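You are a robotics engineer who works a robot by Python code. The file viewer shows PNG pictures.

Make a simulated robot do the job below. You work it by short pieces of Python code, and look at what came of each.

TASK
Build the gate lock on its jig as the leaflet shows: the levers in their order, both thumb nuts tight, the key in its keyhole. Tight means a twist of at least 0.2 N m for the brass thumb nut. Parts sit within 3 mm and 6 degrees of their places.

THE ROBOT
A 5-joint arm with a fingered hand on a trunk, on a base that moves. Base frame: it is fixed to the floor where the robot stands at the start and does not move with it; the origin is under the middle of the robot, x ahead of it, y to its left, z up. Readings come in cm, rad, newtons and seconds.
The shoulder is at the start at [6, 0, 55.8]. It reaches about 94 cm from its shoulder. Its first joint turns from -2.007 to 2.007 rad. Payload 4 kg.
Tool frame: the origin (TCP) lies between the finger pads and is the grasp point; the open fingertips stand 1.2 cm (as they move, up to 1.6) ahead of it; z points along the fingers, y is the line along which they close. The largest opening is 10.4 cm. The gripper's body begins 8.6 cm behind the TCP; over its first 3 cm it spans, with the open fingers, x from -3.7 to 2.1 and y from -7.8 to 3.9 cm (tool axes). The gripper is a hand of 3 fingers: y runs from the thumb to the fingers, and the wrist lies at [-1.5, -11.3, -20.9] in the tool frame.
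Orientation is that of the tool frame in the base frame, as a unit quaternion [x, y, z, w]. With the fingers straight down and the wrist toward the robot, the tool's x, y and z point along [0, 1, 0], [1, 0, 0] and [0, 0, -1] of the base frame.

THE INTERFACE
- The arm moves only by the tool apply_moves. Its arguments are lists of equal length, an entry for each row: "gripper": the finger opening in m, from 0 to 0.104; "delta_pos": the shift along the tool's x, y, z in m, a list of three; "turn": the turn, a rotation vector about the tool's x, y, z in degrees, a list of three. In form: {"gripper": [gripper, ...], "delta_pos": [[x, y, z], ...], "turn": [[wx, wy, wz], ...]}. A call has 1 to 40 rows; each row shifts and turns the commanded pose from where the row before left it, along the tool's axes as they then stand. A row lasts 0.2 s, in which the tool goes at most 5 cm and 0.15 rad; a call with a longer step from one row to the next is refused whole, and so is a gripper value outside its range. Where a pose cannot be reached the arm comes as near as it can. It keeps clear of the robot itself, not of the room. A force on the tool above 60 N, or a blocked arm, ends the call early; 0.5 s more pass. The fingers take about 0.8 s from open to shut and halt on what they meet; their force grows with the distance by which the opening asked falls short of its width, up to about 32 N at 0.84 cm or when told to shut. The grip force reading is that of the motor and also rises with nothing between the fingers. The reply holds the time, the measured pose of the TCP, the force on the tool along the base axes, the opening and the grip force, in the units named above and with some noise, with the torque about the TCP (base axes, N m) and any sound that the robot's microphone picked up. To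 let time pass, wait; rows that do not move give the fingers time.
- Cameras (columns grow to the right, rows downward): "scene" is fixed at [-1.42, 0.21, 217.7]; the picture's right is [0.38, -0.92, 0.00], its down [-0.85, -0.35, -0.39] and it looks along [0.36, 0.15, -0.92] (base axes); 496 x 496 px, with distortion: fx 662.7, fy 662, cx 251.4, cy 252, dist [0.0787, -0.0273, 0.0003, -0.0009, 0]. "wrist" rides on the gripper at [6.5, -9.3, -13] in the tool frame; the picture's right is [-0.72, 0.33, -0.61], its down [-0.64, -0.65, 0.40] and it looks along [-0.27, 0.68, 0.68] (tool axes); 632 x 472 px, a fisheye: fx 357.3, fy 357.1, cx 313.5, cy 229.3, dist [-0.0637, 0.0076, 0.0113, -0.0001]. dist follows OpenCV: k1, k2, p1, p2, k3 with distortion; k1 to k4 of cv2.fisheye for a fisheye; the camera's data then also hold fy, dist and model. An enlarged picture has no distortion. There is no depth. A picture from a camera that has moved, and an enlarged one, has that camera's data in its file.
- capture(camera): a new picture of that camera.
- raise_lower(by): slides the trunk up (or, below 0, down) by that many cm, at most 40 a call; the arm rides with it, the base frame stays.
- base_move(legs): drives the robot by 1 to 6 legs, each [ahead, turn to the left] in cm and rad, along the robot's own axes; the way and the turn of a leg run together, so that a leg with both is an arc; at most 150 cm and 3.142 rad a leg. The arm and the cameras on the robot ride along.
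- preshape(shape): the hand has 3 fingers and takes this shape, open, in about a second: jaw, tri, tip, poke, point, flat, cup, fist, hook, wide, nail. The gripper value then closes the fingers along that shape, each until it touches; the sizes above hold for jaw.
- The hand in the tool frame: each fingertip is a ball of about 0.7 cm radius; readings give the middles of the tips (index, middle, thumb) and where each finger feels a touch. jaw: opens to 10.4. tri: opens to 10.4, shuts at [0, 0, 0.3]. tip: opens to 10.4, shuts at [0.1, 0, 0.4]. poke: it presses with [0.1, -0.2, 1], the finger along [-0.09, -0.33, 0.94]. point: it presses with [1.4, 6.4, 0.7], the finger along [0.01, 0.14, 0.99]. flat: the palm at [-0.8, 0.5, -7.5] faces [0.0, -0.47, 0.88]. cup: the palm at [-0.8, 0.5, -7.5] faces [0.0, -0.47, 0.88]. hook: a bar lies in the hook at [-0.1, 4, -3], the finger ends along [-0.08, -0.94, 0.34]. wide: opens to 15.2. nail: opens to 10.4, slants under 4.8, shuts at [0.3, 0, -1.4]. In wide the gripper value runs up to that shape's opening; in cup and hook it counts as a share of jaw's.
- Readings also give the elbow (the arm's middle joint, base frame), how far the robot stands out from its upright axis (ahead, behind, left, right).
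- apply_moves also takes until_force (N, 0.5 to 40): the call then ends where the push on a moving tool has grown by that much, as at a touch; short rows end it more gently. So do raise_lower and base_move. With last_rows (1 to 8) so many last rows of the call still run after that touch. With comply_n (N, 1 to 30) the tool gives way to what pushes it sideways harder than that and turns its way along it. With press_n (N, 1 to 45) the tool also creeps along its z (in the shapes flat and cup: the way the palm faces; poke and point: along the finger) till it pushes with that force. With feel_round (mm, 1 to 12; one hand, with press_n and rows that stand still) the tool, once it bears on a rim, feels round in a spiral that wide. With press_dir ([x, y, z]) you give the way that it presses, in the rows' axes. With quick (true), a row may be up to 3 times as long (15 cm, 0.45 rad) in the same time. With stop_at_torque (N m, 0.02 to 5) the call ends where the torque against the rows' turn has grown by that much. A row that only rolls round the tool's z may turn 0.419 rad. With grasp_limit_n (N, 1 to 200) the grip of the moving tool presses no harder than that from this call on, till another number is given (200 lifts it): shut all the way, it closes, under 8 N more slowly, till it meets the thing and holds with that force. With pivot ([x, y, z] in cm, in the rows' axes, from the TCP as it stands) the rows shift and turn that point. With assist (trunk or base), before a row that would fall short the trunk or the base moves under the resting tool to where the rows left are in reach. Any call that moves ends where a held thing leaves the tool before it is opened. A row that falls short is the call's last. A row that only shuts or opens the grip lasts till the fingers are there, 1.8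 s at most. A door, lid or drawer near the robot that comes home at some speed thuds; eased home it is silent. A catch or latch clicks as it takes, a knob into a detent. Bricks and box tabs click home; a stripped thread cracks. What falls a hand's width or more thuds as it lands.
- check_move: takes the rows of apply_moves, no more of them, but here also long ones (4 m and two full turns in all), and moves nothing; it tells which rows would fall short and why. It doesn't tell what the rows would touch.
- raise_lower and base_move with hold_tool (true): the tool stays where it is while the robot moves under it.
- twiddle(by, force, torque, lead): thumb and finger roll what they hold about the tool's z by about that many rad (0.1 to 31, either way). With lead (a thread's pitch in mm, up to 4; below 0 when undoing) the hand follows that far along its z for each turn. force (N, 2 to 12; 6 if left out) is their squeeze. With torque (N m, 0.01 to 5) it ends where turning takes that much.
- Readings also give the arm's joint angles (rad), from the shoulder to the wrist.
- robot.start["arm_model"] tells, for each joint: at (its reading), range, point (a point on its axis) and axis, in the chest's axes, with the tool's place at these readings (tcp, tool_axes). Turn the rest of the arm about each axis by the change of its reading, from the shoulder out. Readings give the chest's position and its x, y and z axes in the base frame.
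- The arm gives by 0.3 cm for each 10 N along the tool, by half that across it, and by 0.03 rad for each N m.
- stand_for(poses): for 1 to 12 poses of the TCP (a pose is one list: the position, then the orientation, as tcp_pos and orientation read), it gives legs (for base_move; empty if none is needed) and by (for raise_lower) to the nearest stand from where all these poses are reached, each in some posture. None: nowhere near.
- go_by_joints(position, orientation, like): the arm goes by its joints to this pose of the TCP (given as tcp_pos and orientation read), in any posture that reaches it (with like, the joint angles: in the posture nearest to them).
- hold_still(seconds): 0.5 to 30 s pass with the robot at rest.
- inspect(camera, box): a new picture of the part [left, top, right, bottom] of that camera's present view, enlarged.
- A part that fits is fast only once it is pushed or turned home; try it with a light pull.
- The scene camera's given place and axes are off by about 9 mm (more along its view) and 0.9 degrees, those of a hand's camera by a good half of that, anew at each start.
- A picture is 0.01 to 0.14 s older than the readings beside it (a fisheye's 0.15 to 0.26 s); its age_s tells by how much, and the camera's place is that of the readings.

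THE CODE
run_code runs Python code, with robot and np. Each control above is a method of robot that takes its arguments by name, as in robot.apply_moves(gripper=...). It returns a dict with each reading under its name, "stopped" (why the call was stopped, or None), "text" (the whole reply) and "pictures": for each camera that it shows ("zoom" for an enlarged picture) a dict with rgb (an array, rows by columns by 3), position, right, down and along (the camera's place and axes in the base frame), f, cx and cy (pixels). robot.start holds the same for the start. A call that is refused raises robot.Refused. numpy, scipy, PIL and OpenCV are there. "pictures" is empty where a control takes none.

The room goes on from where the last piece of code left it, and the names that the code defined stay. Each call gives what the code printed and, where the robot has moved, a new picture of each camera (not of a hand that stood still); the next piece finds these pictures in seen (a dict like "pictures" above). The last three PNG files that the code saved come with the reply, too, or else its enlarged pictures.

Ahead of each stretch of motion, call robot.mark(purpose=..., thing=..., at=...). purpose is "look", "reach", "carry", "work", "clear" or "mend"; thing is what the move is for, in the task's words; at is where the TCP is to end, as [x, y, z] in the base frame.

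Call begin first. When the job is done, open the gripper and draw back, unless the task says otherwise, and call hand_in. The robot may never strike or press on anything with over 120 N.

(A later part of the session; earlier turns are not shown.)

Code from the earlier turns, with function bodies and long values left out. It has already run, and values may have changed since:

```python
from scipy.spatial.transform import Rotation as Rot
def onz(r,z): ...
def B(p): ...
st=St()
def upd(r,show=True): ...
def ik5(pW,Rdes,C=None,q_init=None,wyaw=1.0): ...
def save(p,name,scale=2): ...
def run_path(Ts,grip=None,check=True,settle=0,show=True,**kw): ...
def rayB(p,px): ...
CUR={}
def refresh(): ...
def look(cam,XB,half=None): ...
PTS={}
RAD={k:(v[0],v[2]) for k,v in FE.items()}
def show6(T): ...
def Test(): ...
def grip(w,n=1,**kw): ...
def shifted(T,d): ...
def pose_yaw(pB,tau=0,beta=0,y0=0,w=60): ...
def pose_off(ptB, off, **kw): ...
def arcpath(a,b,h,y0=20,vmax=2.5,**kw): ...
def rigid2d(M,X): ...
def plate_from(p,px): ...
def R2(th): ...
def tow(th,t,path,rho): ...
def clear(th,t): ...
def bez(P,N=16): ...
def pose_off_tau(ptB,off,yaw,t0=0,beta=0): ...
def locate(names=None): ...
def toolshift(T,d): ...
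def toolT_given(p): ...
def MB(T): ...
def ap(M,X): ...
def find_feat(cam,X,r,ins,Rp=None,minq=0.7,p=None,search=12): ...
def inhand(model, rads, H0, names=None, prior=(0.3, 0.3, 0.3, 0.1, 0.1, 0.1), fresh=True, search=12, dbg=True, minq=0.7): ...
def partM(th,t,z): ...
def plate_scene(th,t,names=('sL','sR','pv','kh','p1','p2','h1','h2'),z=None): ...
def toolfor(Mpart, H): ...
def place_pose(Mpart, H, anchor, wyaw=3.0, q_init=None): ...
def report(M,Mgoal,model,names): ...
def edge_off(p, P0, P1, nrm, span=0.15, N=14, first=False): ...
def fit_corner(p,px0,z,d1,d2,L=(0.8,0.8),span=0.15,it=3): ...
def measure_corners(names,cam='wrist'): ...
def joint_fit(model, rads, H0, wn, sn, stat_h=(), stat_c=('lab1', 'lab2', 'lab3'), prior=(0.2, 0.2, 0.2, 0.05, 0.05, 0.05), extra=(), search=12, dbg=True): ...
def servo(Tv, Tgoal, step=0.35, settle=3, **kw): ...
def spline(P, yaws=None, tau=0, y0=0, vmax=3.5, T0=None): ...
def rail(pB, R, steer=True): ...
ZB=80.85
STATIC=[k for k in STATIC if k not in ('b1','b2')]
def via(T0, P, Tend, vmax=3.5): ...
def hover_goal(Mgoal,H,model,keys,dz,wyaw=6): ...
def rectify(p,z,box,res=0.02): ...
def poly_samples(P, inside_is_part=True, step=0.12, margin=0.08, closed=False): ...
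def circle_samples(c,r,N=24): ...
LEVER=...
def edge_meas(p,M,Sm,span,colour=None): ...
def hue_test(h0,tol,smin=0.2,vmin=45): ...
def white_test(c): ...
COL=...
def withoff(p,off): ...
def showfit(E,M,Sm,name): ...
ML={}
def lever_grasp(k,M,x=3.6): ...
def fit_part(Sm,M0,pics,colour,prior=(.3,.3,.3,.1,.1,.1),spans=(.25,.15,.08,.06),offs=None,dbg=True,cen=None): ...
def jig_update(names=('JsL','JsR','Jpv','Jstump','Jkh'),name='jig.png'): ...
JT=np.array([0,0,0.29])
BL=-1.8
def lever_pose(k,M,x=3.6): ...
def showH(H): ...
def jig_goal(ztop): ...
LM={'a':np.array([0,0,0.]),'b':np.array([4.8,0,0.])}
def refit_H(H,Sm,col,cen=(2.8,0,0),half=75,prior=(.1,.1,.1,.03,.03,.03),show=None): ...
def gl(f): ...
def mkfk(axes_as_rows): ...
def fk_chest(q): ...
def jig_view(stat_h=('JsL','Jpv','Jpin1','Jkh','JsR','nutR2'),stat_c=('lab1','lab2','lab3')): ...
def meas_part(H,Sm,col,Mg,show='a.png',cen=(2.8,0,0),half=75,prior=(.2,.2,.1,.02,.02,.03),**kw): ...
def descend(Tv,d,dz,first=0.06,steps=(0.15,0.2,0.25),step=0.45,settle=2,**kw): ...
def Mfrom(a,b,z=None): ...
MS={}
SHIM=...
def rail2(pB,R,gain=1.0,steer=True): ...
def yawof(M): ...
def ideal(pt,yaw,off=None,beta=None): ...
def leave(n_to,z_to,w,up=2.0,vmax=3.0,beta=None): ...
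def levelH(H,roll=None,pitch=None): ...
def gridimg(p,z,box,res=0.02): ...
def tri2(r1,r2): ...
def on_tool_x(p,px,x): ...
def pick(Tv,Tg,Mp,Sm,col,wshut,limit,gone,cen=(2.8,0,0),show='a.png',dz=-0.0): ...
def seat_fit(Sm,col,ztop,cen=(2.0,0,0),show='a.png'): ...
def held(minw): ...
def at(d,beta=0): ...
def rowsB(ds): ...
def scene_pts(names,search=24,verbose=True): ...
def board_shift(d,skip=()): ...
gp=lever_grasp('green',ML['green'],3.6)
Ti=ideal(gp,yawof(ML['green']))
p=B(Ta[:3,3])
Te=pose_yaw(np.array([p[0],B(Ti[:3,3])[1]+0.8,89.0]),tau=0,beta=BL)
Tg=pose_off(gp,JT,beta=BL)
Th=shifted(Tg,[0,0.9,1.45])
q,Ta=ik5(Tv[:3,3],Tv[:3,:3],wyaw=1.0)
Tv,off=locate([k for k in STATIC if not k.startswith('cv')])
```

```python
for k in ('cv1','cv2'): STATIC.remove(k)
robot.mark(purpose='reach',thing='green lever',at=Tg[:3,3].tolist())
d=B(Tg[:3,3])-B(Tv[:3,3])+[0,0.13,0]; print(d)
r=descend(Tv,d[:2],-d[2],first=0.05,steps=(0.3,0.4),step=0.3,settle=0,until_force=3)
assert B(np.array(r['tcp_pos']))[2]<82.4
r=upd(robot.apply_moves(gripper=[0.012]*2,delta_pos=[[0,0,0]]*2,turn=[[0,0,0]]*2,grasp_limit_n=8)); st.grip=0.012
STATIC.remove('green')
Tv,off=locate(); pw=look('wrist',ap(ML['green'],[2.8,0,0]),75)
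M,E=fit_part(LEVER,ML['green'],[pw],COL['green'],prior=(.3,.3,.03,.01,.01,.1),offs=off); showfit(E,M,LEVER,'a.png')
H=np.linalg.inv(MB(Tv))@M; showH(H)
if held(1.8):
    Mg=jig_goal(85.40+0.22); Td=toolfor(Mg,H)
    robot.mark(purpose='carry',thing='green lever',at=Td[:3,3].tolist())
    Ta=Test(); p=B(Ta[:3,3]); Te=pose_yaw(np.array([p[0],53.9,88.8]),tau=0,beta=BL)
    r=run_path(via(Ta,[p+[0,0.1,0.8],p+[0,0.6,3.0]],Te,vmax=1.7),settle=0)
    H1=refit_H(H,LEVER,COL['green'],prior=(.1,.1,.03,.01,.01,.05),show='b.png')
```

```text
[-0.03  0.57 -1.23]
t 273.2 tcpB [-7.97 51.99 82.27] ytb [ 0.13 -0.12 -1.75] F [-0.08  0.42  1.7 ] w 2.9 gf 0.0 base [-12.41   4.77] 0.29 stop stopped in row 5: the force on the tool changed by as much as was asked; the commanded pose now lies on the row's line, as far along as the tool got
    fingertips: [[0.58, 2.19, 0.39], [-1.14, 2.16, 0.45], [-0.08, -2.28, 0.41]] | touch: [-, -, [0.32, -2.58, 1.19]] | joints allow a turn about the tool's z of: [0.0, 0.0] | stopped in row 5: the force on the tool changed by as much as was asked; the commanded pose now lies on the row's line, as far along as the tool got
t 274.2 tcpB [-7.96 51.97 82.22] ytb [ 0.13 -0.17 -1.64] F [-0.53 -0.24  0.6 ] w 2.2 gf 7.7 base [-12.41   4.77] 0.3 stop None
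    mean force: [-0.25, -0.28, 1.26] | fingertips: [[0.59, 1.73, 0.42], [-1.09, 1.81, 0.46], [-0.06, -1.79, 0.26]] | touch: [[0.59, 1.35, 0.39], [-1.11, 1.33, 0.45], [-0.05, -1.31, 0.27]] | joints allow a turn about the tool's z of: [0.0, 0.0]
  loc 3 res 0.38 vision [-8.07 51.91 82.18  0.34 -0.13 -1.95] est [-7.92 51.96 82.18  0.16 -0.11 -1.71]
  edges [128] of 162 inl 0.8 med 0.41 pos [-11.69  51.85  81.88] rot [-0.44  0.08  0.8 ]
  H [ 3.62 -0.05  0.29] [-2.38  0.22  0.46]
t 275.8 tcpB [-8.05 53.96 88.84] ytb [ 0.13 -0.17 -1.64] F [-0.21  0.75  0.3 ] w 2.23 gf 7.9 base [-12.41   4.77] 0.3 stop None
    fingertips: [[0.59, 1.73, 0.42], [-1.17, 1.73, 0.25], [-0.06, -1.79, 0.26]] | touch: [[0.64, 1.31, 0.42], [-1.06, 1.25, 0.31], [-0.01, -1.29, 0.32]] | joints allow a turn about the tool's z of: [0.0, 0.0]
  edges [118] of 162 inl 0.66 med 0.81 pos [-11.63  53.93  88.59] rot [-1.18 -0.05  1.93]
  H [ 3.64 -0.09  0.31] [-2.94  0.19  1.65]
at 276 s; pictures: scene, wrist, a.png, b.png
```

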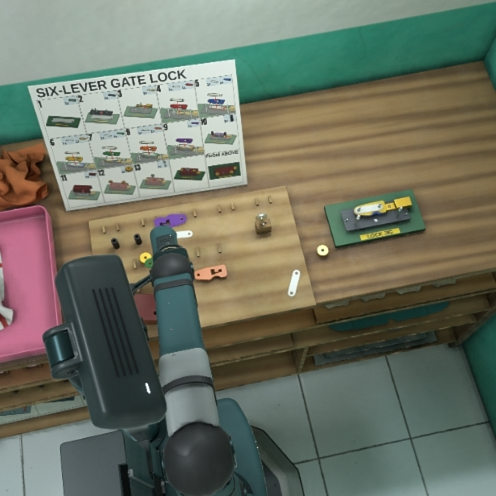

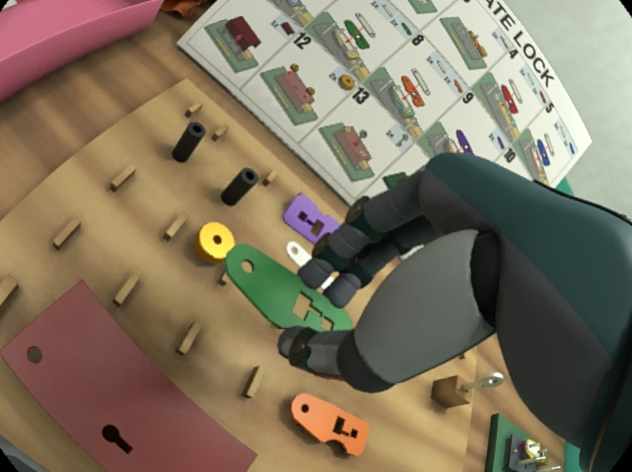

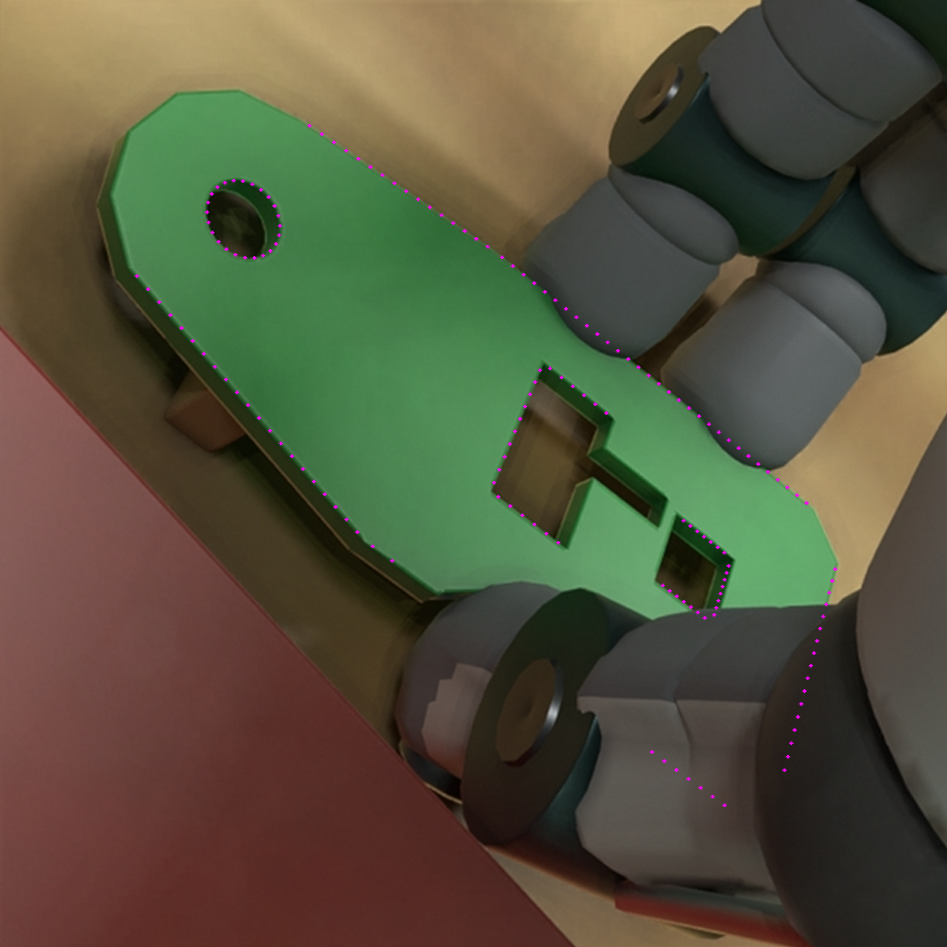

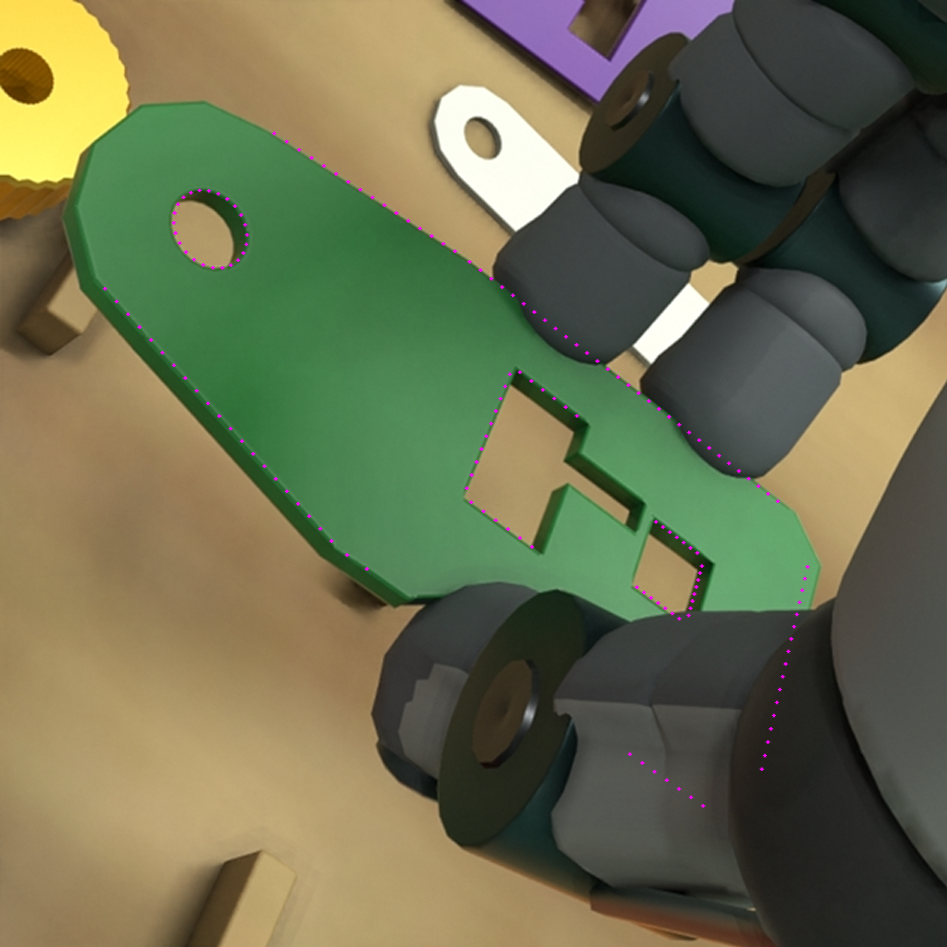

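```python
H=refit_H(H1,LEVER,COL['green'],prior=(.15,.15,.15,.03,.08,.05))
Hl=levelH(H,roll=-2.0,pitch=max(-2.5,Rot.from_matrix(np.diag([-1,1,-1])@H[:3,:3]).as_euler('xyz',degrees=True)[1]))
Td=toolfor(Mg,Hl)
r=rail2(B(Td[:3,3]),Td[:3,:3])
H=refit_H(H,LEVER,COL['green'],prior=(.1,.1,.1,.02,.05,.03))
Th=hover_goal(Mg,H,LM,['a','b'],0.42); print(show6(Th))
Ta=Test(); e=B(Th[:3,3])
r=run_path(via(Ta,[[e[0],e[1]-0.9,88.2]],Th,vmax=1.8),settle=3)
Tv,M,H2=meas_part(H,LEVER,COL['green'],Mg)
```

```text
edges [122] of 162 inl 0.79 med 0.62 pos [-11.61  54.06  88.44] rot [-1.61 -2.37  0.33]
  H [3.62 0.03 0.47] [-3.38 -2.18  0.12]
  rail 50.46 -0.009 (np.float64(50.46), np.float64(49.66))
t 278.7 tcpB [42.3  53.87 88.8 ] ytb [-0.54 -0.05 -1.85] F [-0.11  0.2   0.  ] w 2.17 gf 7.8 base [37.26  4.88] -0.41 stop None
    fingertips: [[0.59, 1.73, 0.42], [-1.17, 1.73, 0.25], [-0.06, -1.79, 0.26]] | touch: [[0.61, 1.19, 0.32], [-1.14, 1.21, 0.27], [-0.14, -1.39, 0.38]]
  edges [122] of 162 inl 0.85 med 0.31 pos [38.74 53.91 88.39] rot [ 0.03 -2.34  0.12]
  H [ 3.59 -0.08  0.43] [-1.79 -2.21  0.62]
[39.36 59.07 86.35 -0.17  1.95 -1.78]
t 281.3 tcpB [39.4  58.95 86.42] ytb [-0.16  1.83 -1.75] F [ 0.03 -0.14 -1.3 ] w 2.17 gf 7.3 base [37.26  4.88] -0.38 stop None
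    mean force: [-0.03, -0.01, -0.19] | fingertips: [[0.59, 1.73, 0.42], [-1.17, 1.73, 0.25], [-0.06, -1.79, 0.26]] | touch: [[0.64, 1.18, 0.39], [-1.12, 1.22, 0.36], [-0.08, -1.36, 0.24]] | joints allow a turn about the tool's z of: [0.0, 0.0]
  jig ['lab1', 'lab2', 'lab3', 'JsL', 'Jpin1', 'Jkh', 'JsR'] res 0.62 vision [39.35 59.02 86.34 -0.01  1.93 -1.8 ] est [39.47 58.93 86.43 -0.17  1.87 -1.78]
  edges [121, 84] of 162 inl 0.88 med 0.43 pos [35.74 58.9  86.08] rot [-0.01  0.04  0.99]
  part rot [-0.01  0.04  0.99] goal yaw 0.44 {'a': [-0.011, -0.101, 0.462], 'b': [-0.011, -0.055, 0.458]}
  H [ 3.6  -0.12  0.38] [-1.84 -1.86  1.  ]
at 281 s; pictures: scene, wrist, a.png
```

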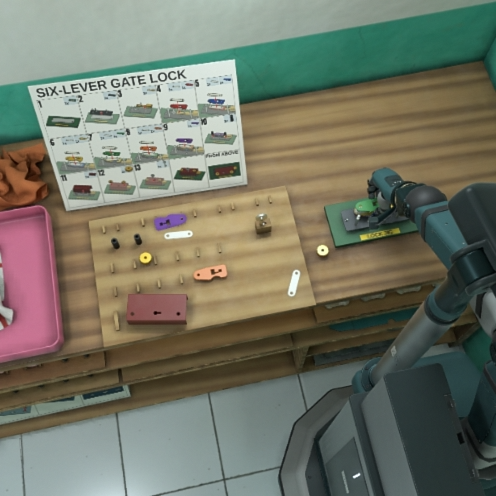

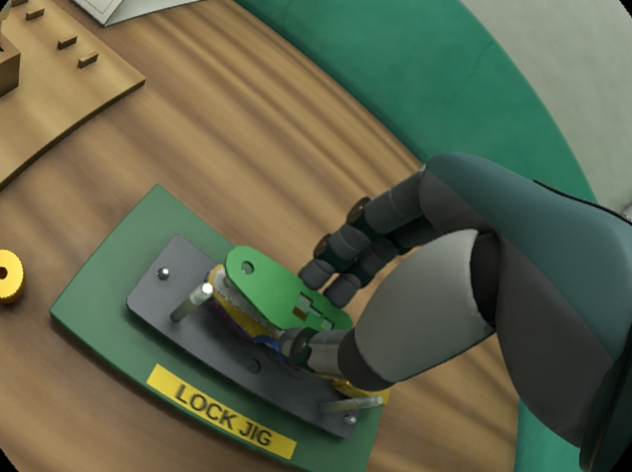

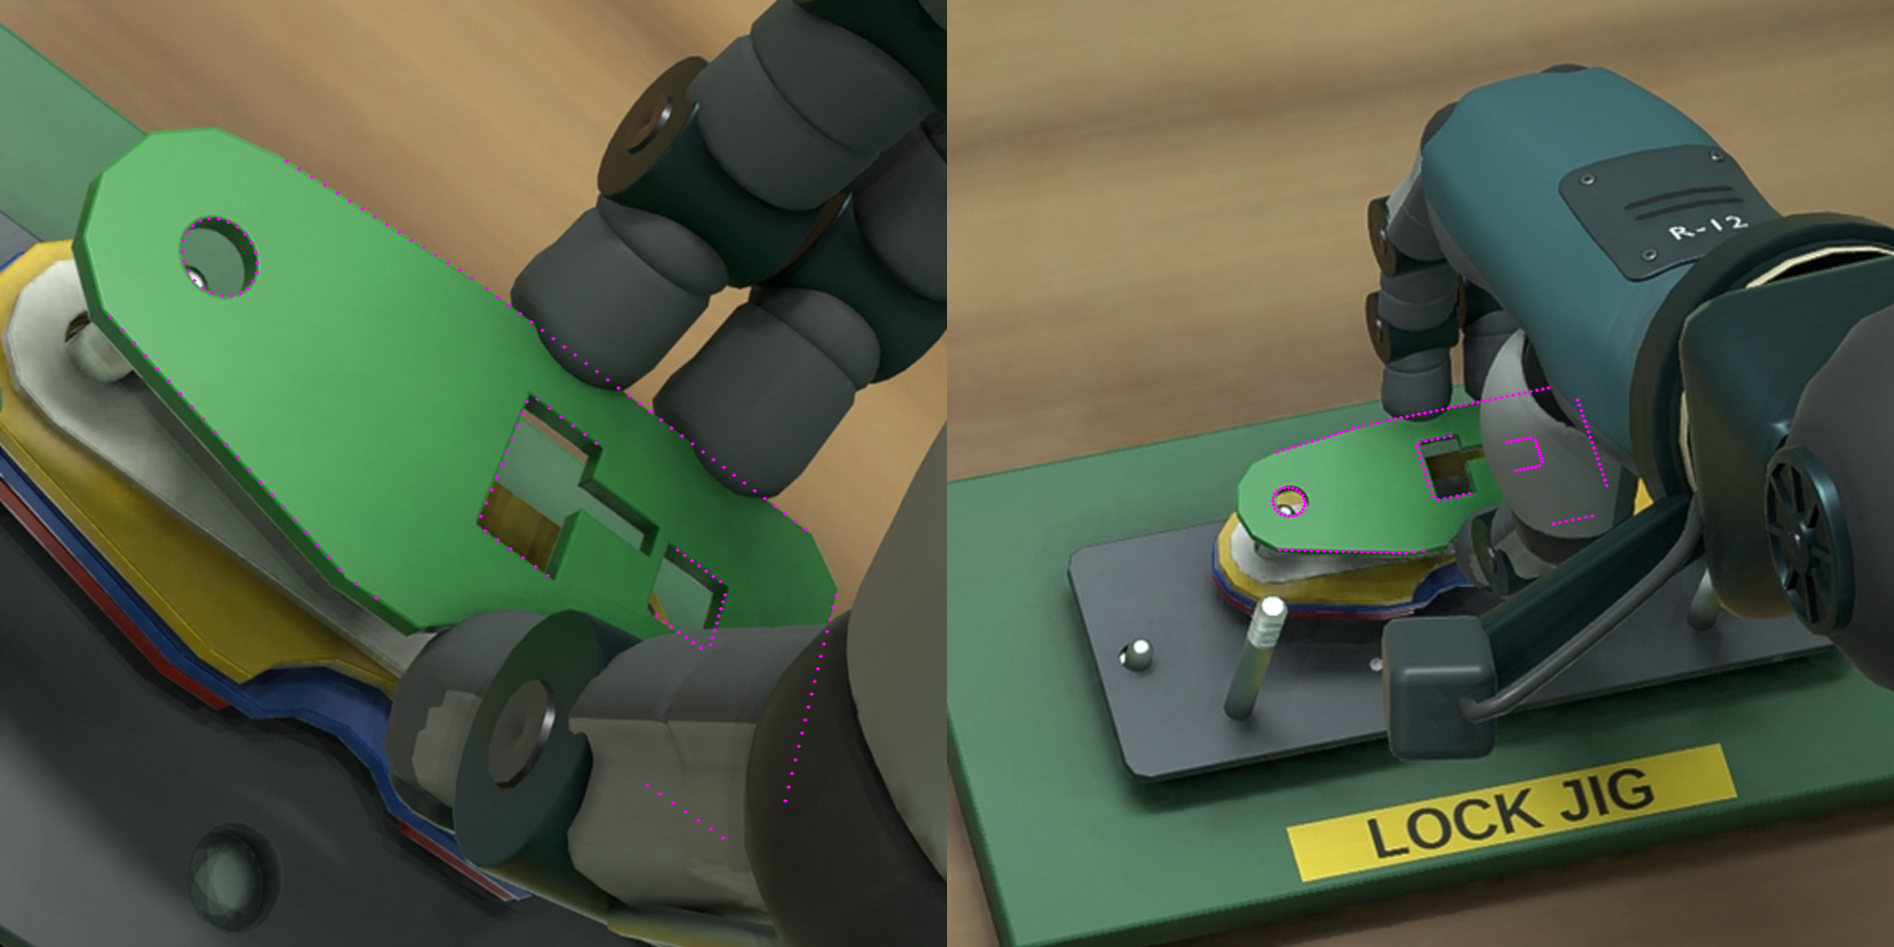

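```python
r=descend(Tv,[0.01,0.07],1.88,first=0.2,steps=(0.15,0.15,0.25),until_force=3)
Tv,M=seat_fit(LEVER,COL['green'],84.2,cen=(2.8,0,0))
```

```text
t 282.9 tcpB [39.46 59.03 85.7 ] ytb [-0.16  1.83 -1.75] F [-0.42 -0.08  1.  ] w 1.45 gf 7.8 base [37.26  4.88] -0.38 stop stopped in row 6: the held thing left the tool; the commanded pose is now the measured one
    fingertips: [[0.61, 1.27, 0.3], [-1.02, 1.45, 0.31], [0.11, -0.9, 0.13]] | joints allow a turn about the tool's z of: [0.0, 0.0] | stopped in row 6: the held thing left the tool; the commanded pose is now the measured one
  jig ['lab1', 'lab2', 'JsL', 'Jpv', 'Jpin1', 'Jkh', 'JsR'] res 0.8 vision [39.43 59.2  85.53 -0.01  1.87 -1.8 ] est [39.44 59.11 85.7  -0.17  1.87 -1.78]
  part rot [-0.8  -0.23  0.03] goal yaw 0.44 {'a': [0.07, 0.03, 84.075], 'b': [0.07, -0.005, 84.095]}
at 283 s; pictures: scene, wrist, a.png
```

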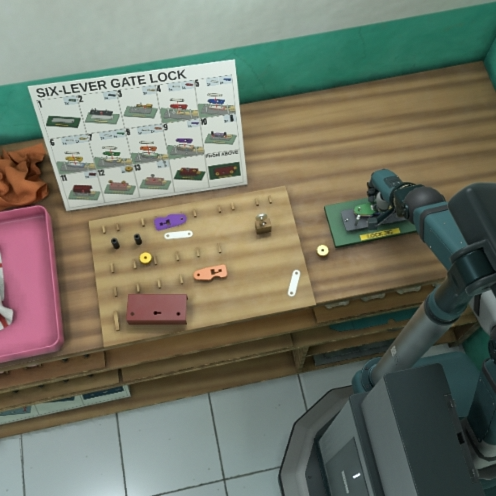

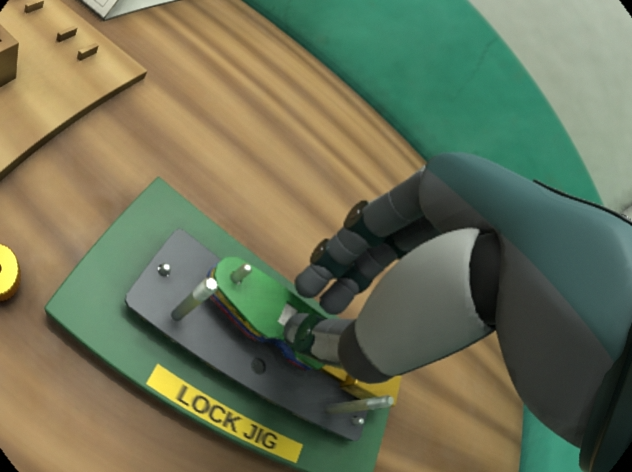

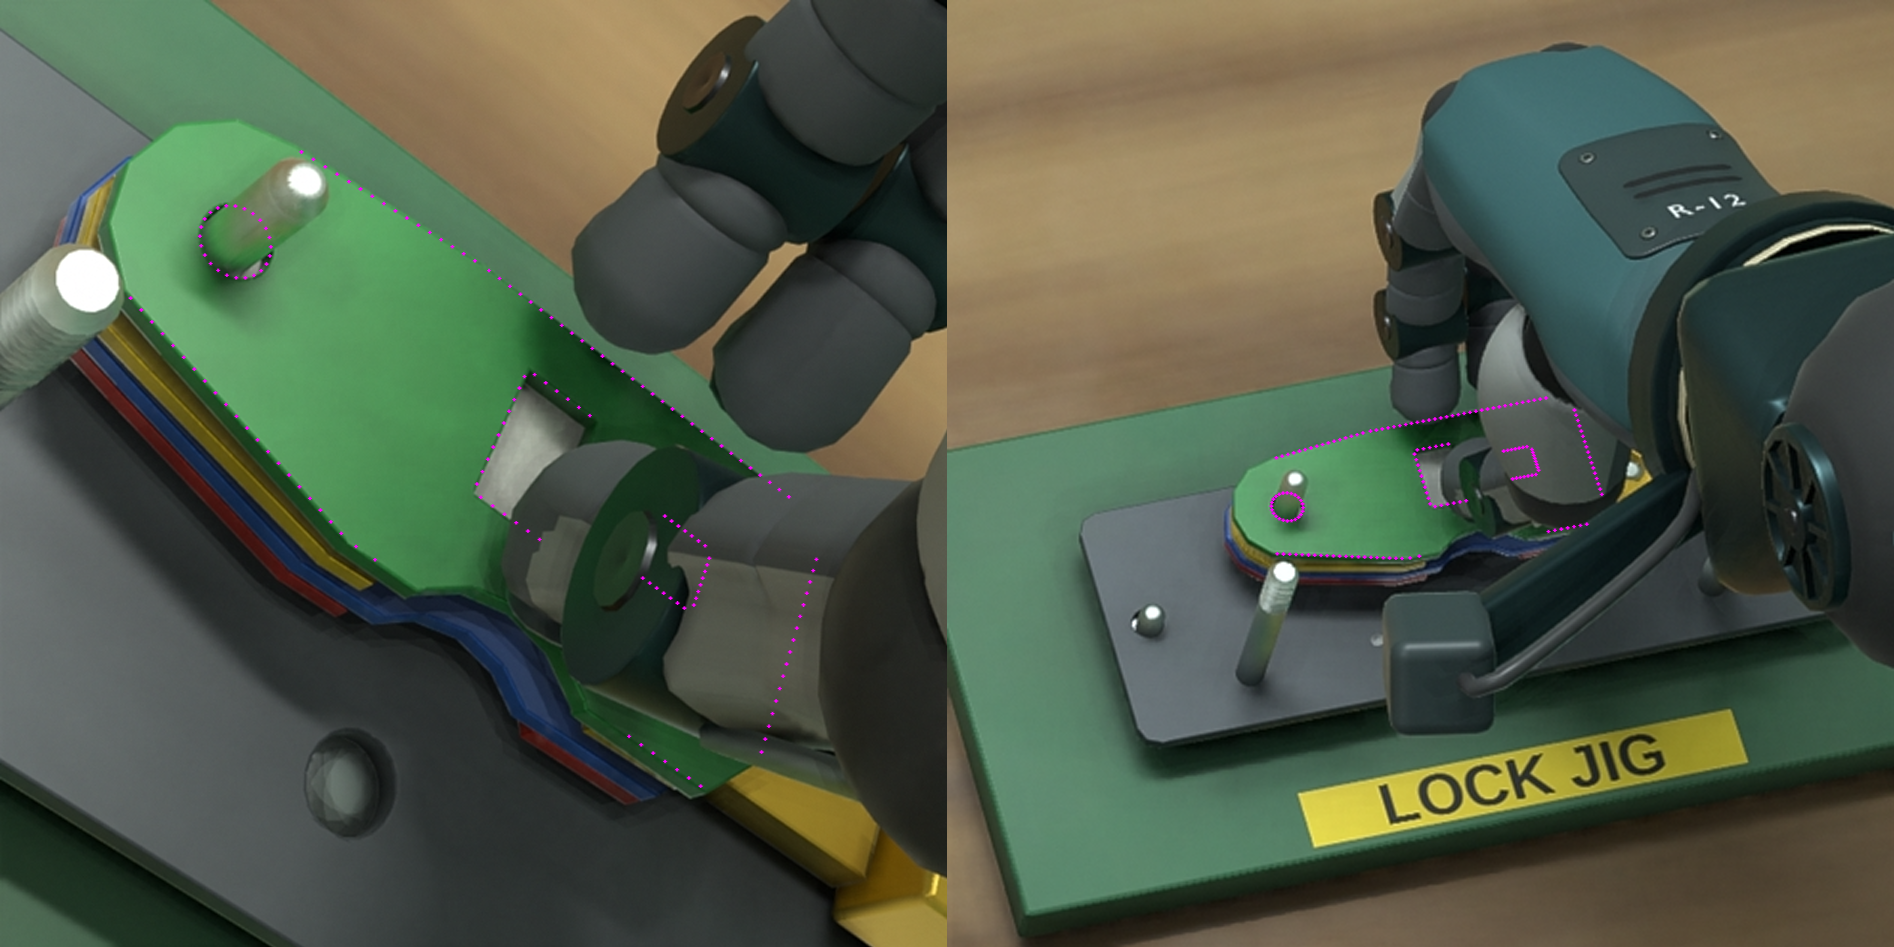

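```python
refresh()
o=scene_pts(['Ea','Eb'],verbose=False)
M0=Mfrom(o['Eb'],o['Ea']); ps=look('scene',ap(M0,[2.4,0,0]),42)
MS['E'],E=fit_part(SHIM,M0,[ps],COL['shim'],prior=(.2,.2,.01,.003,.003,.05))
PTS['Eb']=ap(MS['E'],[0,0,0]); PTS['Ea']=ap(MS['E'],[4.8,0,0])
M0=MS['A']; ps=look('scene',ap(M0,[2.4,0,0]),42)
MS['A'],E=fit_part(SHIM,M0,[ps],COL['shim'],prior=(.3,.4,.01,.003,.003,.1),spans=(.45,.25,.15,.08,.06))
PTS['Aa']=ap(MS['A'],[0,0,0]); PTS['Ab']=ap(MS['A'],[4.8,0,0])
NO=np.array([0.05,-0.03,-0.65])
gp=ap(MS['E'],[2.4,0,0]); gp[2]=ZB
Tg=pose_off(gp,NO,beta=-0.3,y0=30); print(show6(Tg))
robot.mark(purpose='reach',thing='shim',at=Tg[:3,3].tolist())
Ta=Test(); p=B(Ta[:3,3]); Th=shifted(Tg,[0,0,7.0]); e=B(Th[:3,3])
Ts=spline([p,p+[-0.1,-0.1,2.2],p+[-2.5,-1.5,3.6],e+[6,3.5,1.5],e],T0=Ta,y0=15,vmax=4.2)
Ts[0]=Ta
r=run_path(Ts,grip=0.016)
r=upd(robot.preshape(shape='nail'))
Ta=Test(); Th=shifted(Tg,[0,0,1.0])
r=run_path(via(Ta,[],Th,vmax=1.3),grip=0.030,settle=3)
Tv,off=locate(['Ea','Eb'])
jig_update()
save(look('wrist',ap(MS['E'],[2.4,0,0.3]),90),'a.png')
```

```text
edges [128] of 128 inl 0.99 med 0.16 pos [16.97 43.86 80.99] rot [-0.   -0.01 63.79]
  edges [128] of 128 inl 1.0 med 0.18 pos [-7.34 62.86 80.99] rot [ 0.01  0.01 -5.71]
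[18.06 46.06 80.2  29.63 -0.   -0.3 ]
Traceback (most recent call last):
  File "code133", line 17, in <module>
    r=run_path(Ts,grip=0.016)
  File "code18", line 14, in run_path
    if not c.startswith('every row'): raise RuntimeError(c)
                                      ^^^^^^^^^^^^^^^^^^^^^
RuntimeError: would fall short: row 7, 8, 9, 10, 11 (row 7: the arm would meet the robot's body; short by 2.8 cm and 0.052 rad; no clear posture reaches the last pose from here; with assist the robot looks for a place from which the rows are in reach)
fingertips at the last pose, as now bent (base frame): [[48.1, 12.5, 86.9], [49.7, 11.9, 86.9], [47.7, 10.4, 87.1]]
at 283 s; pictures: scene, wrist, 1547_zoom.png, 1548_zoom.png, 1549_zoom.png
```

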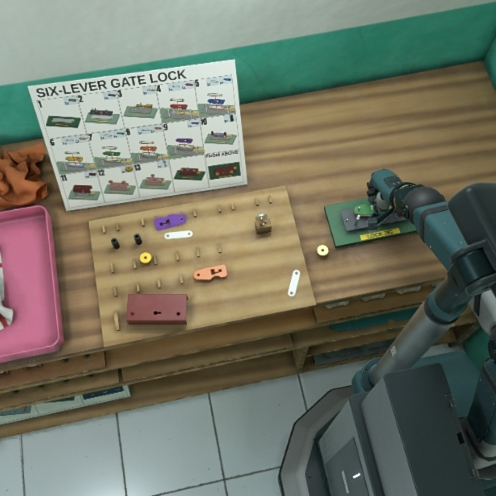

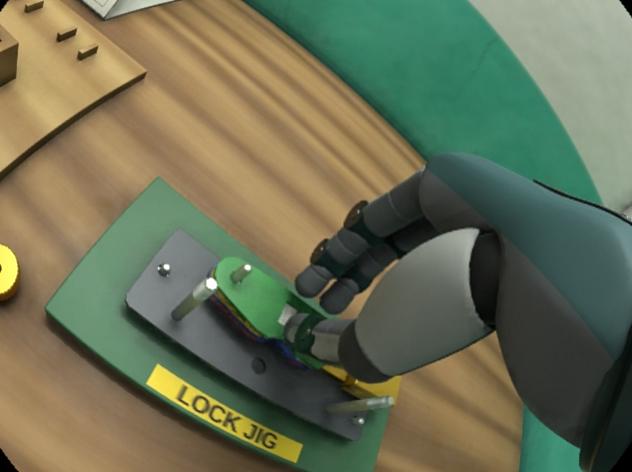

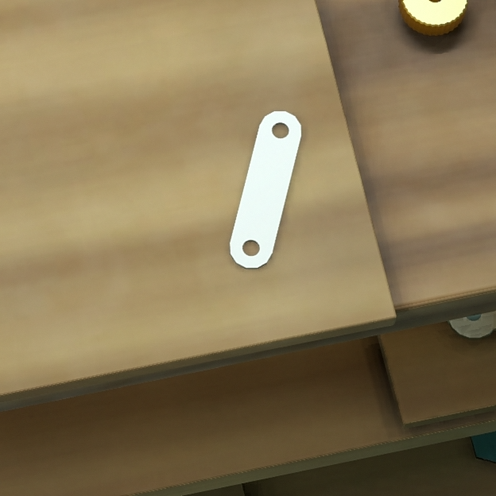

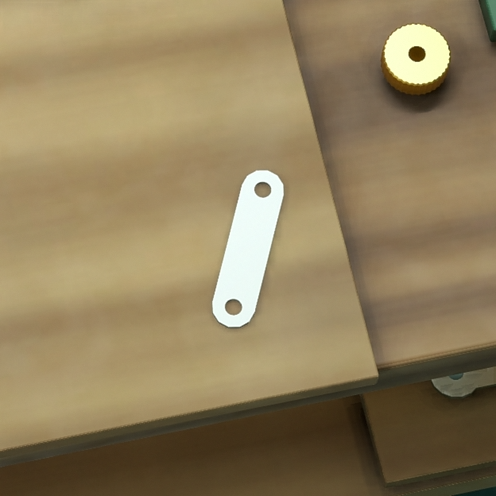

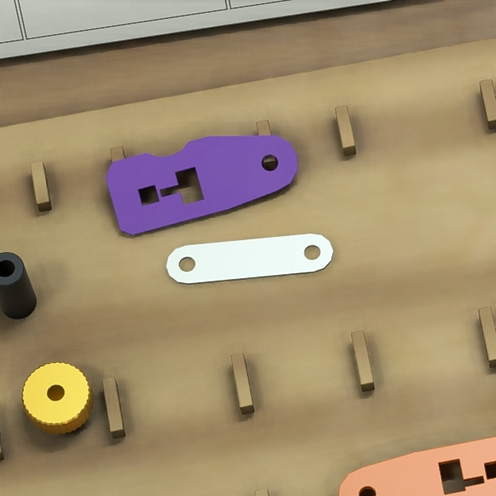

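```python
robot.mark(purpose='clear',thing='green lever',at=(st.r['tcp_pos']+np.array([0,0,4.])).tolist())
Ta=Test(); p=B(Ta[:3,3]); Te=pose_yaw(np.array([p[0],54.5,89.2]),tau=0,beta=0)
r=run_path(via(Ta,[p+[0,0,2.2]],Te,vmax=2.4),grip=0.016)
robot.mark(purpose='reach',thing='shim',at=Tg[:3,3].tolist())
r=upd(robot.base_move(legs=[[0,0.36]]))
r=upd(robot.preshape(shape='nail'))
Tg=pose_off(gp,NO,beta=-0.3,y0=30); print(show6(Tg))
Ta=Test(); Th=shifted(Tg,[0,0,1.0])
r=run_path(via(Ta,[B(Th[:3,3])+[0.3,0.6,3.0]],Th,vmax=2.0),grip=0.030,settle=3)
Tv,off=locate(['Ea','Eb'])
jig_update()
save(look('wrist',ap(MS['E'],[2.4,0,0.3]),90),'a.png')
```

```text
t 284.2 tcpB [39.57 54.49 88.93] ytb [2.43 0.1  0.05] F [ 0.37  1.08 -0.9 ] w 1.55 gf 0.1 base [37.25  4.89] -0.38 stop None
    fingertips: [[0.62, 1.5, 0.37], [-1.12, 1.51, 0.35], [0.04, -1.56, 0.36]] | joints allow a turn about the tool's z of: [0.0, 0.0]
t 285.8 tcpB [21.77 52.16 89.05] ytb [23.4  -0.06  0.22] F [-0.47 -0.16 -0.4 ] w 1.55 gf 0.0 base [37.26  4.87] 20.36 stop None
    fingertips: [[0.62, 1.5, 0.37], [-1.12, 1.51, 0.35], [0.04, -1.56, 0.36]]
t 286.6 tcpB [21.75 52.15 89.05] ytb [23.29  0.05  0.25] F [-0.11  0.2  -0.1 ] w 9.86 gf 0.0 base [37.25  4.87] 20.34 stop None
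    fingertips: [[0.05, 5.7, 0.29], [-0.91, -0.41, -4.45], [0.0, -5.78, 0.23]]
[18.05 46.06 80.2  30.52 -0.   -0.3 ]
t 289.1 tcpB [18.02 46.09 81.27] ytb [30.74  0.02 -0.11] F [-0.39 -0.22  0.3 ] w 2.83 gf 0.0 base [37.25  4.87] 20.34 stop None
    mean force: [0.08, -0.19, 0.17] | fingertips: [[0.24, 2.21, -1.39], [-0.93, -0.48, -4.71], [0.16, -2.21, -1.38]] | joints allow a turn about the tool's z of: [0.0, 0.0]
  loc 2 res 0.03 vision [18.   46.   81.19 30.73 -0.04 -0.2 ] est [17.99 46.04 81.24 30.76 -0.07 -0.33]
   JsL [34.61 56.39 86.93] moved [0.   0.01]
   JsR [44.22 56.43 86.93] moved [0. 0.]
   Jpv [35.78 59.   85.38] moved [ 0.01 -0.  ]
   Jstump [40.54 59.07 85.4 ] moved [0.01 0.03]
   Jkh [39.4  56.61 82.32] moved [0. 0.]
at 289 s; pictures: scene, wrist, jig.png, a.png
```

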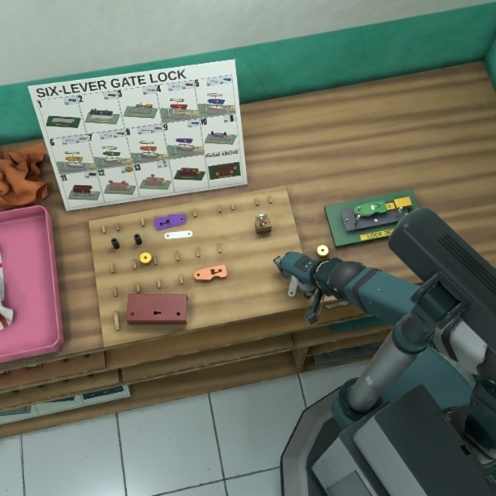

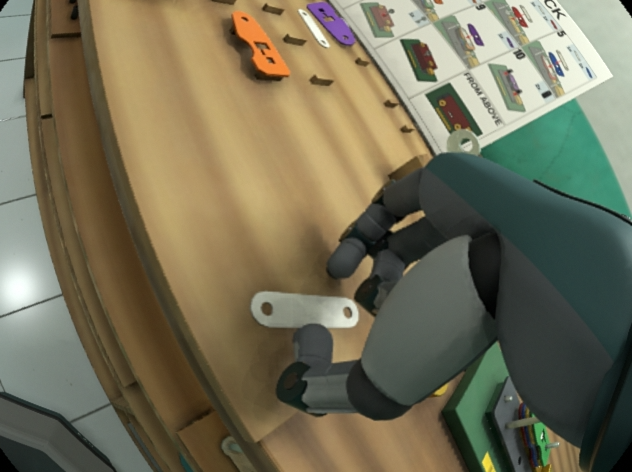

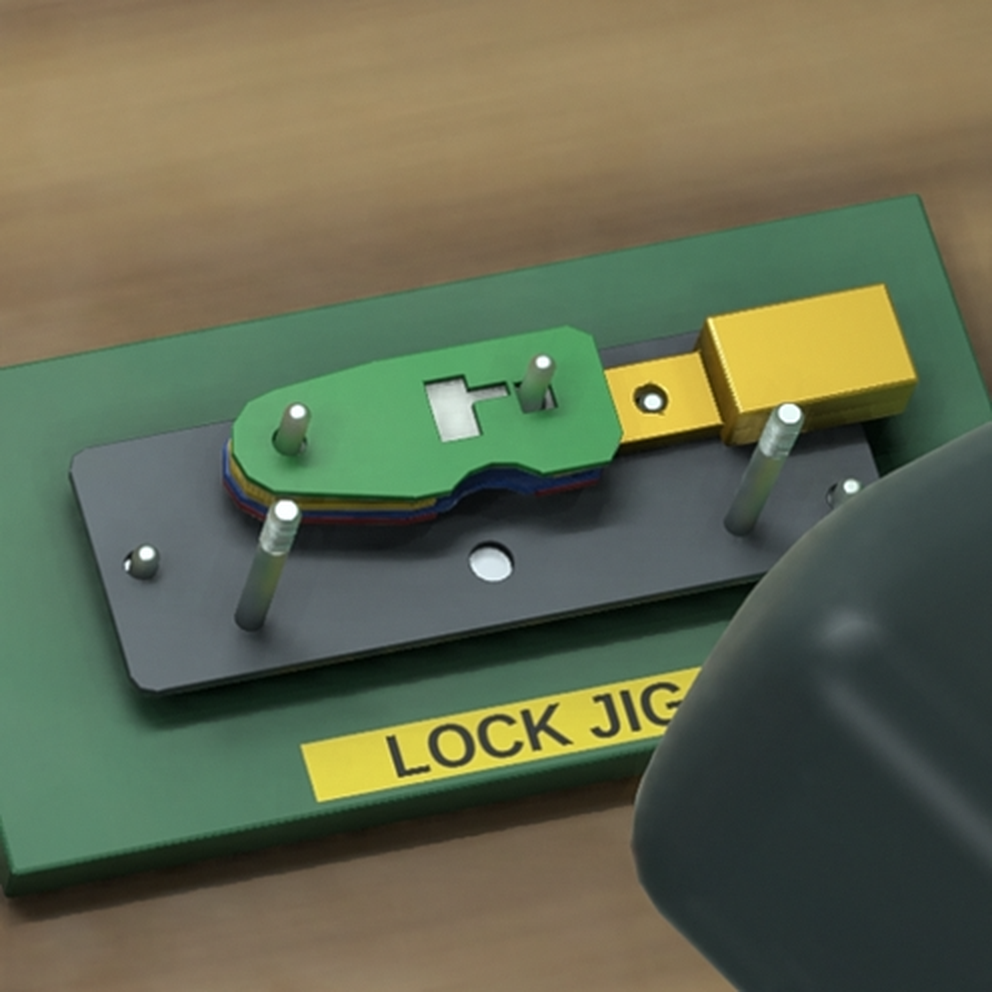

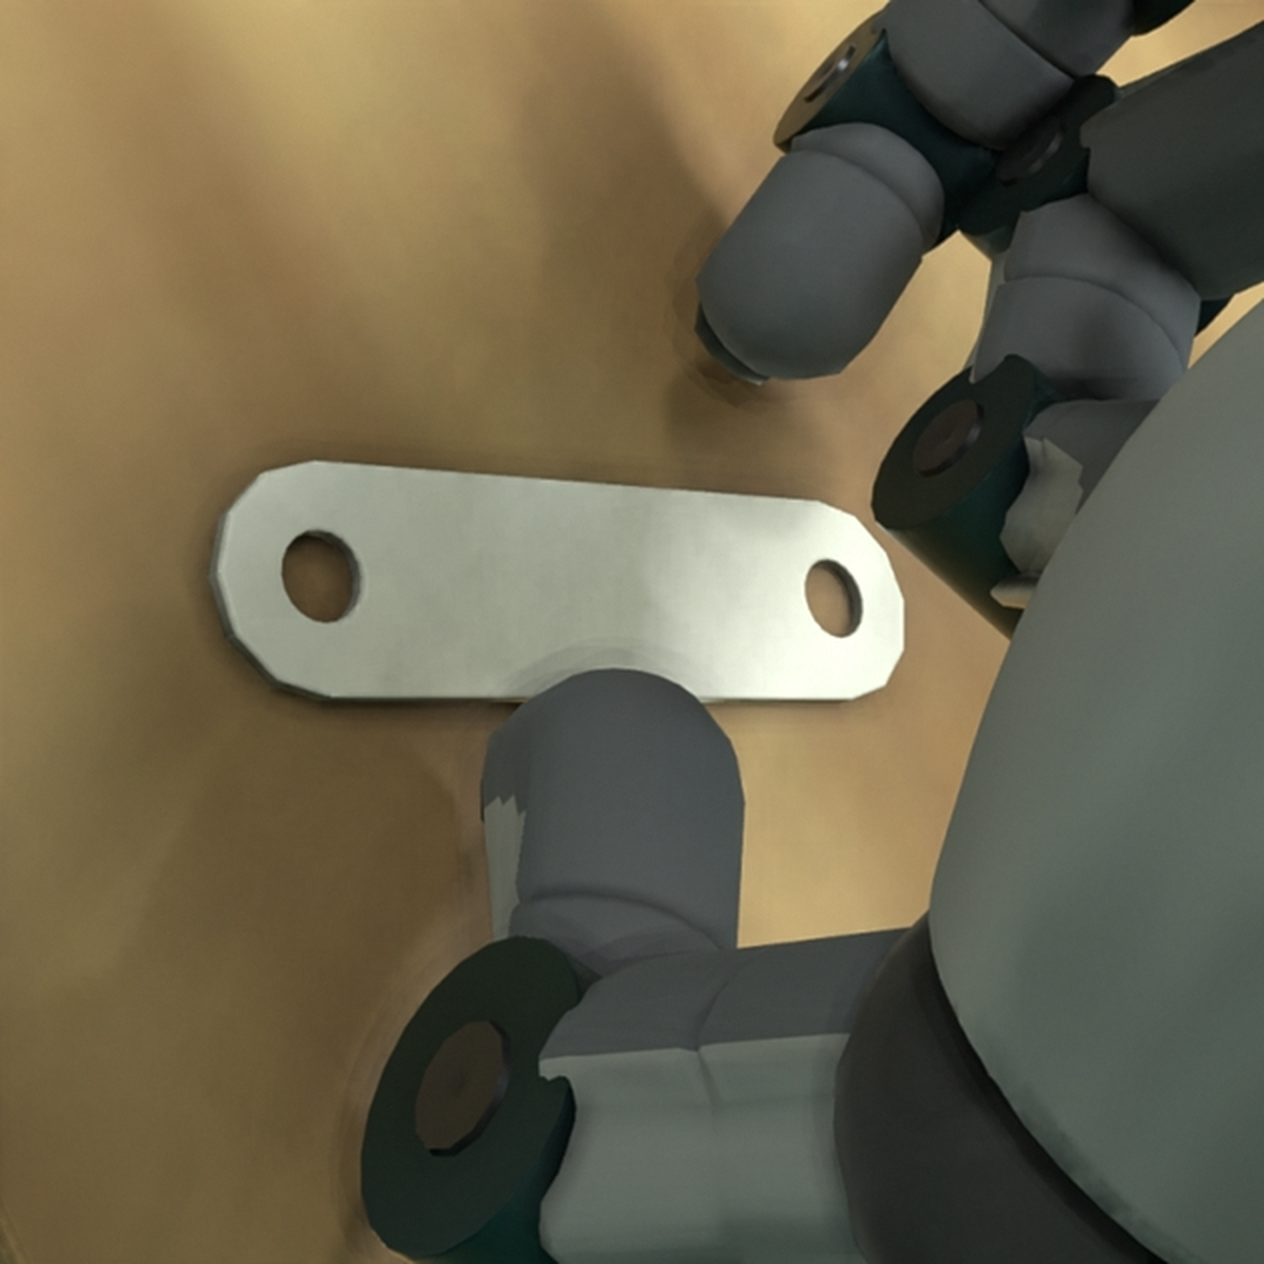

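```python
d=B(Tg[:3,3])-B(Tv[:3,3]); print(d)
r=descend(Tv,d[:2],-d[2]+0.12,first=0.4,steps=(0.35,),step=0.2,settle=0,until_force=3)
r=upd(robot.apply_moves(gripper=[0.030,0.030,0.026,0.022,0.018,0.0155,0.0155,0.0155],delta_pos=[[0,0,0]]*8,turn=[[0,0,0]]*8,press_n=3.5,grasp_limit_n=5)); st.grip=0.0155
def fit_flat(Mguess,yaws,half=85,col='shim',Sm=None,show='a.png',cen=(2.4,0,0)):
    refresh(); Sm=SHIM if Sm is None else Sm; pw=look('wrist',ap(Mguess,cen),half); best=None; Cn=np.eye(4); Cn[:3,3]=cen
    for dy in yaws:
        R=np.eye(4); R[:3,:3]=Rot.from_euler('z',dy,degrees=True).as_matrix(); M0=Mguess@Cn@R@np.linalg.inv(Cn)
        try: M,E=fit_part(Sm,M0,[pw],COL[col],prior=(.5,.5,.02,.005,.005,.15),spans=(.45,.25,.15,.08,.06),dbg=False)
        except Exception as ex: continue
        if best is None or st.fitq[0]>best[0]: best=(st.fitq[0],M,E)
    _,M,E=best; showfit(E,M,Sm,show); H=np.linalg.inv(MB(toolT_given(CUR['wrist'])))@M; print('  inl',best[0],'yaw',yawof(M),'centre in tool',ap(H,cen)); showH(H); return M,H
M,H=fit_flat(MS['E'],[0,-8,-16,-24,-32])
```

```text
[ 0.05  0.06 -0.99]
t 290.4 tcpB [18.12 46.14 80.24] ytb [30.6  -0.09 -0.14] F [-0.01 -0.72  2.7 ] w 2.94 gf 0.0 base [37.26  4.86] 20.34 stop None
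    fingertips: [[0.13, 2.19, -1.42], [-0.93, -0.48, -4.71], [0.27, -2.3, -1.37]] | touch: [[0.64, 1.9, -0.72], -, [0.17, -2.31, -0.65]] | joints allow a turn about the tool's z of: [0.0, 0.0]
t 292.4 tcpB [18.12 46.12 80.15] ytb [30.6  -0.06 -0.25] F [ 0.76 -1.01  4.  ] w 1.64 gf 4.0 base [37.26  4.85] 20.34 stop None
    mean force: [0.09, -0.37, 2.62] | fingertips: [[0.33, 1.45, -1.46], [-0.96, -0.31, -5.79], [0.25, -1.53, -1.53]] | touch: [[0.2, 0.87, -0.97], -, [0.55, -1.18, -0.79]] | joints allow a turn about the tool's z of: [0.0, 0.0]
  inl 101 yaw 46.05885206701241 centre in tool [ 0.19  0.05 -0.92]
  H [ 2.51 -0.59 -0.93] [-0.23  0.18 15.4 ]
at 292 s; pictures: scene, wrist, a.png
```

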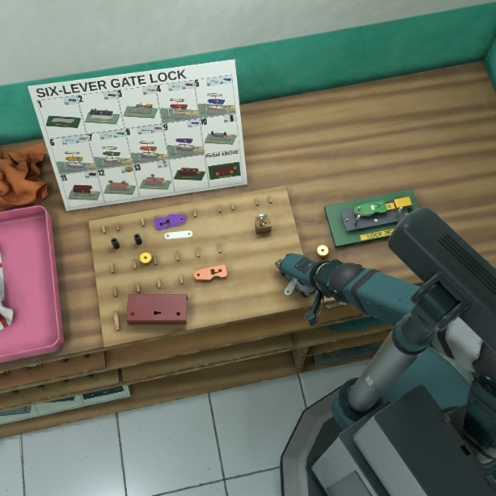

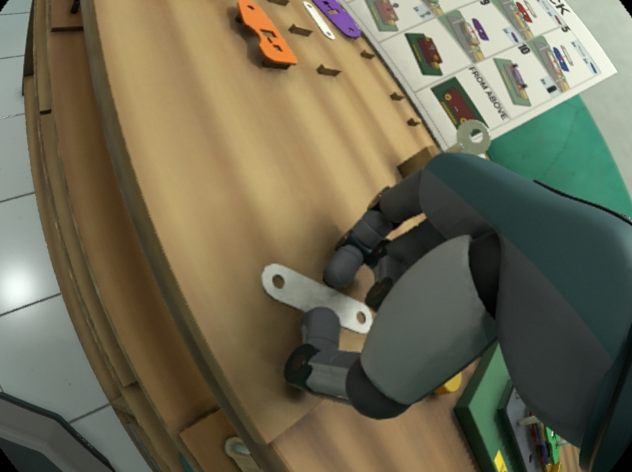

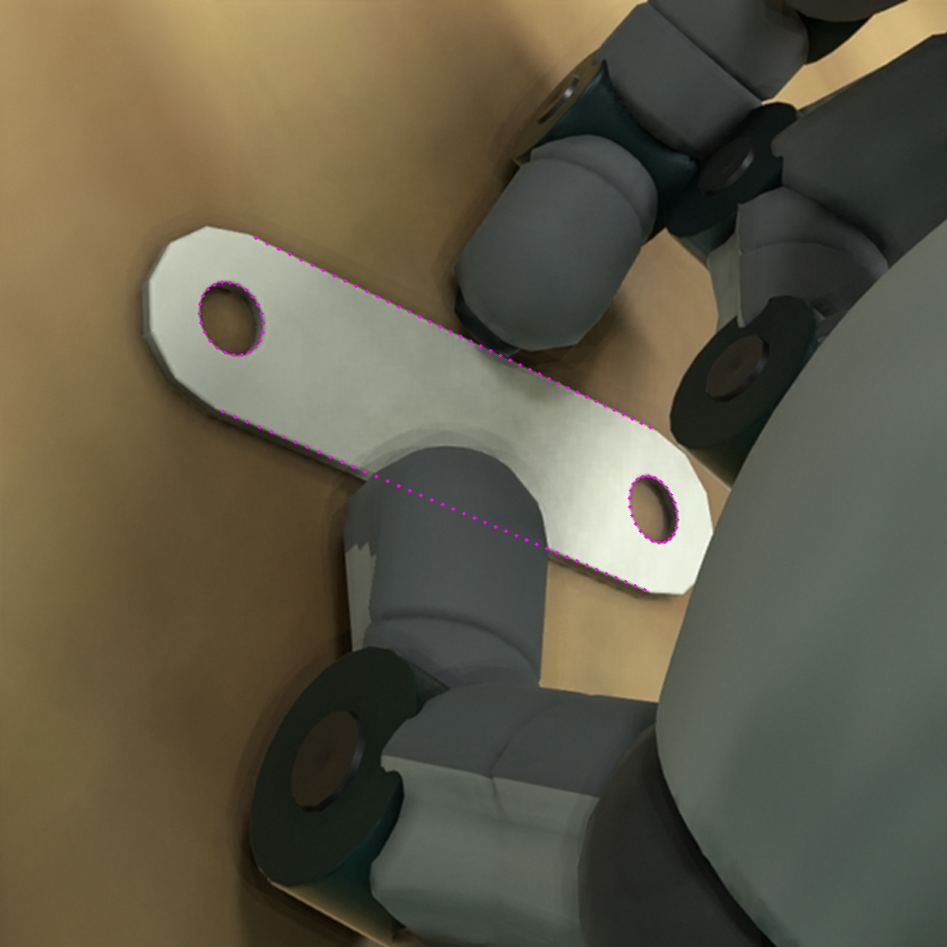

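```python
r=upd(robot.apply_moves(gripper=[0.0]*4,delta_pos=[[0,0,0]]*4,turn=[[0,0,0]]*4,press_n=2.5,grasp_limit_n=6)); st.grip=0.0
M,H=fit_flat(M,[0,-6,-12])
```

```text
t 293.8 tcpB [18.16 46.21 80.23] ytb [30.6  -0.04 -0.36] F [ 0.36 -0.37  3.1 ] w 0.91 gf 5.6 base [37.25  4.85] 20.34 stop None
    mean force: [-0.39, -0.4, 3.18] | fingertips: [[0.47, 0.84, -1.58], [-0.83, -0.31, -5.83], [0.35, -1.01, -1.62]] | touch: [[0.71, 1.04, -0.97], -, [0.81, -0.56, -0.86]] | joints allow a turn about the tool's z of: [0.0, 0.0]
  inl 94 yaw 41.80836755578971 centre in tool [ 0.22  0.35 -0.83]
  H [ 2.58 -0.12 -0.83] [-0.37  0.03 11.15]
at 294 s; pictures: scene, wrist, a.png
```

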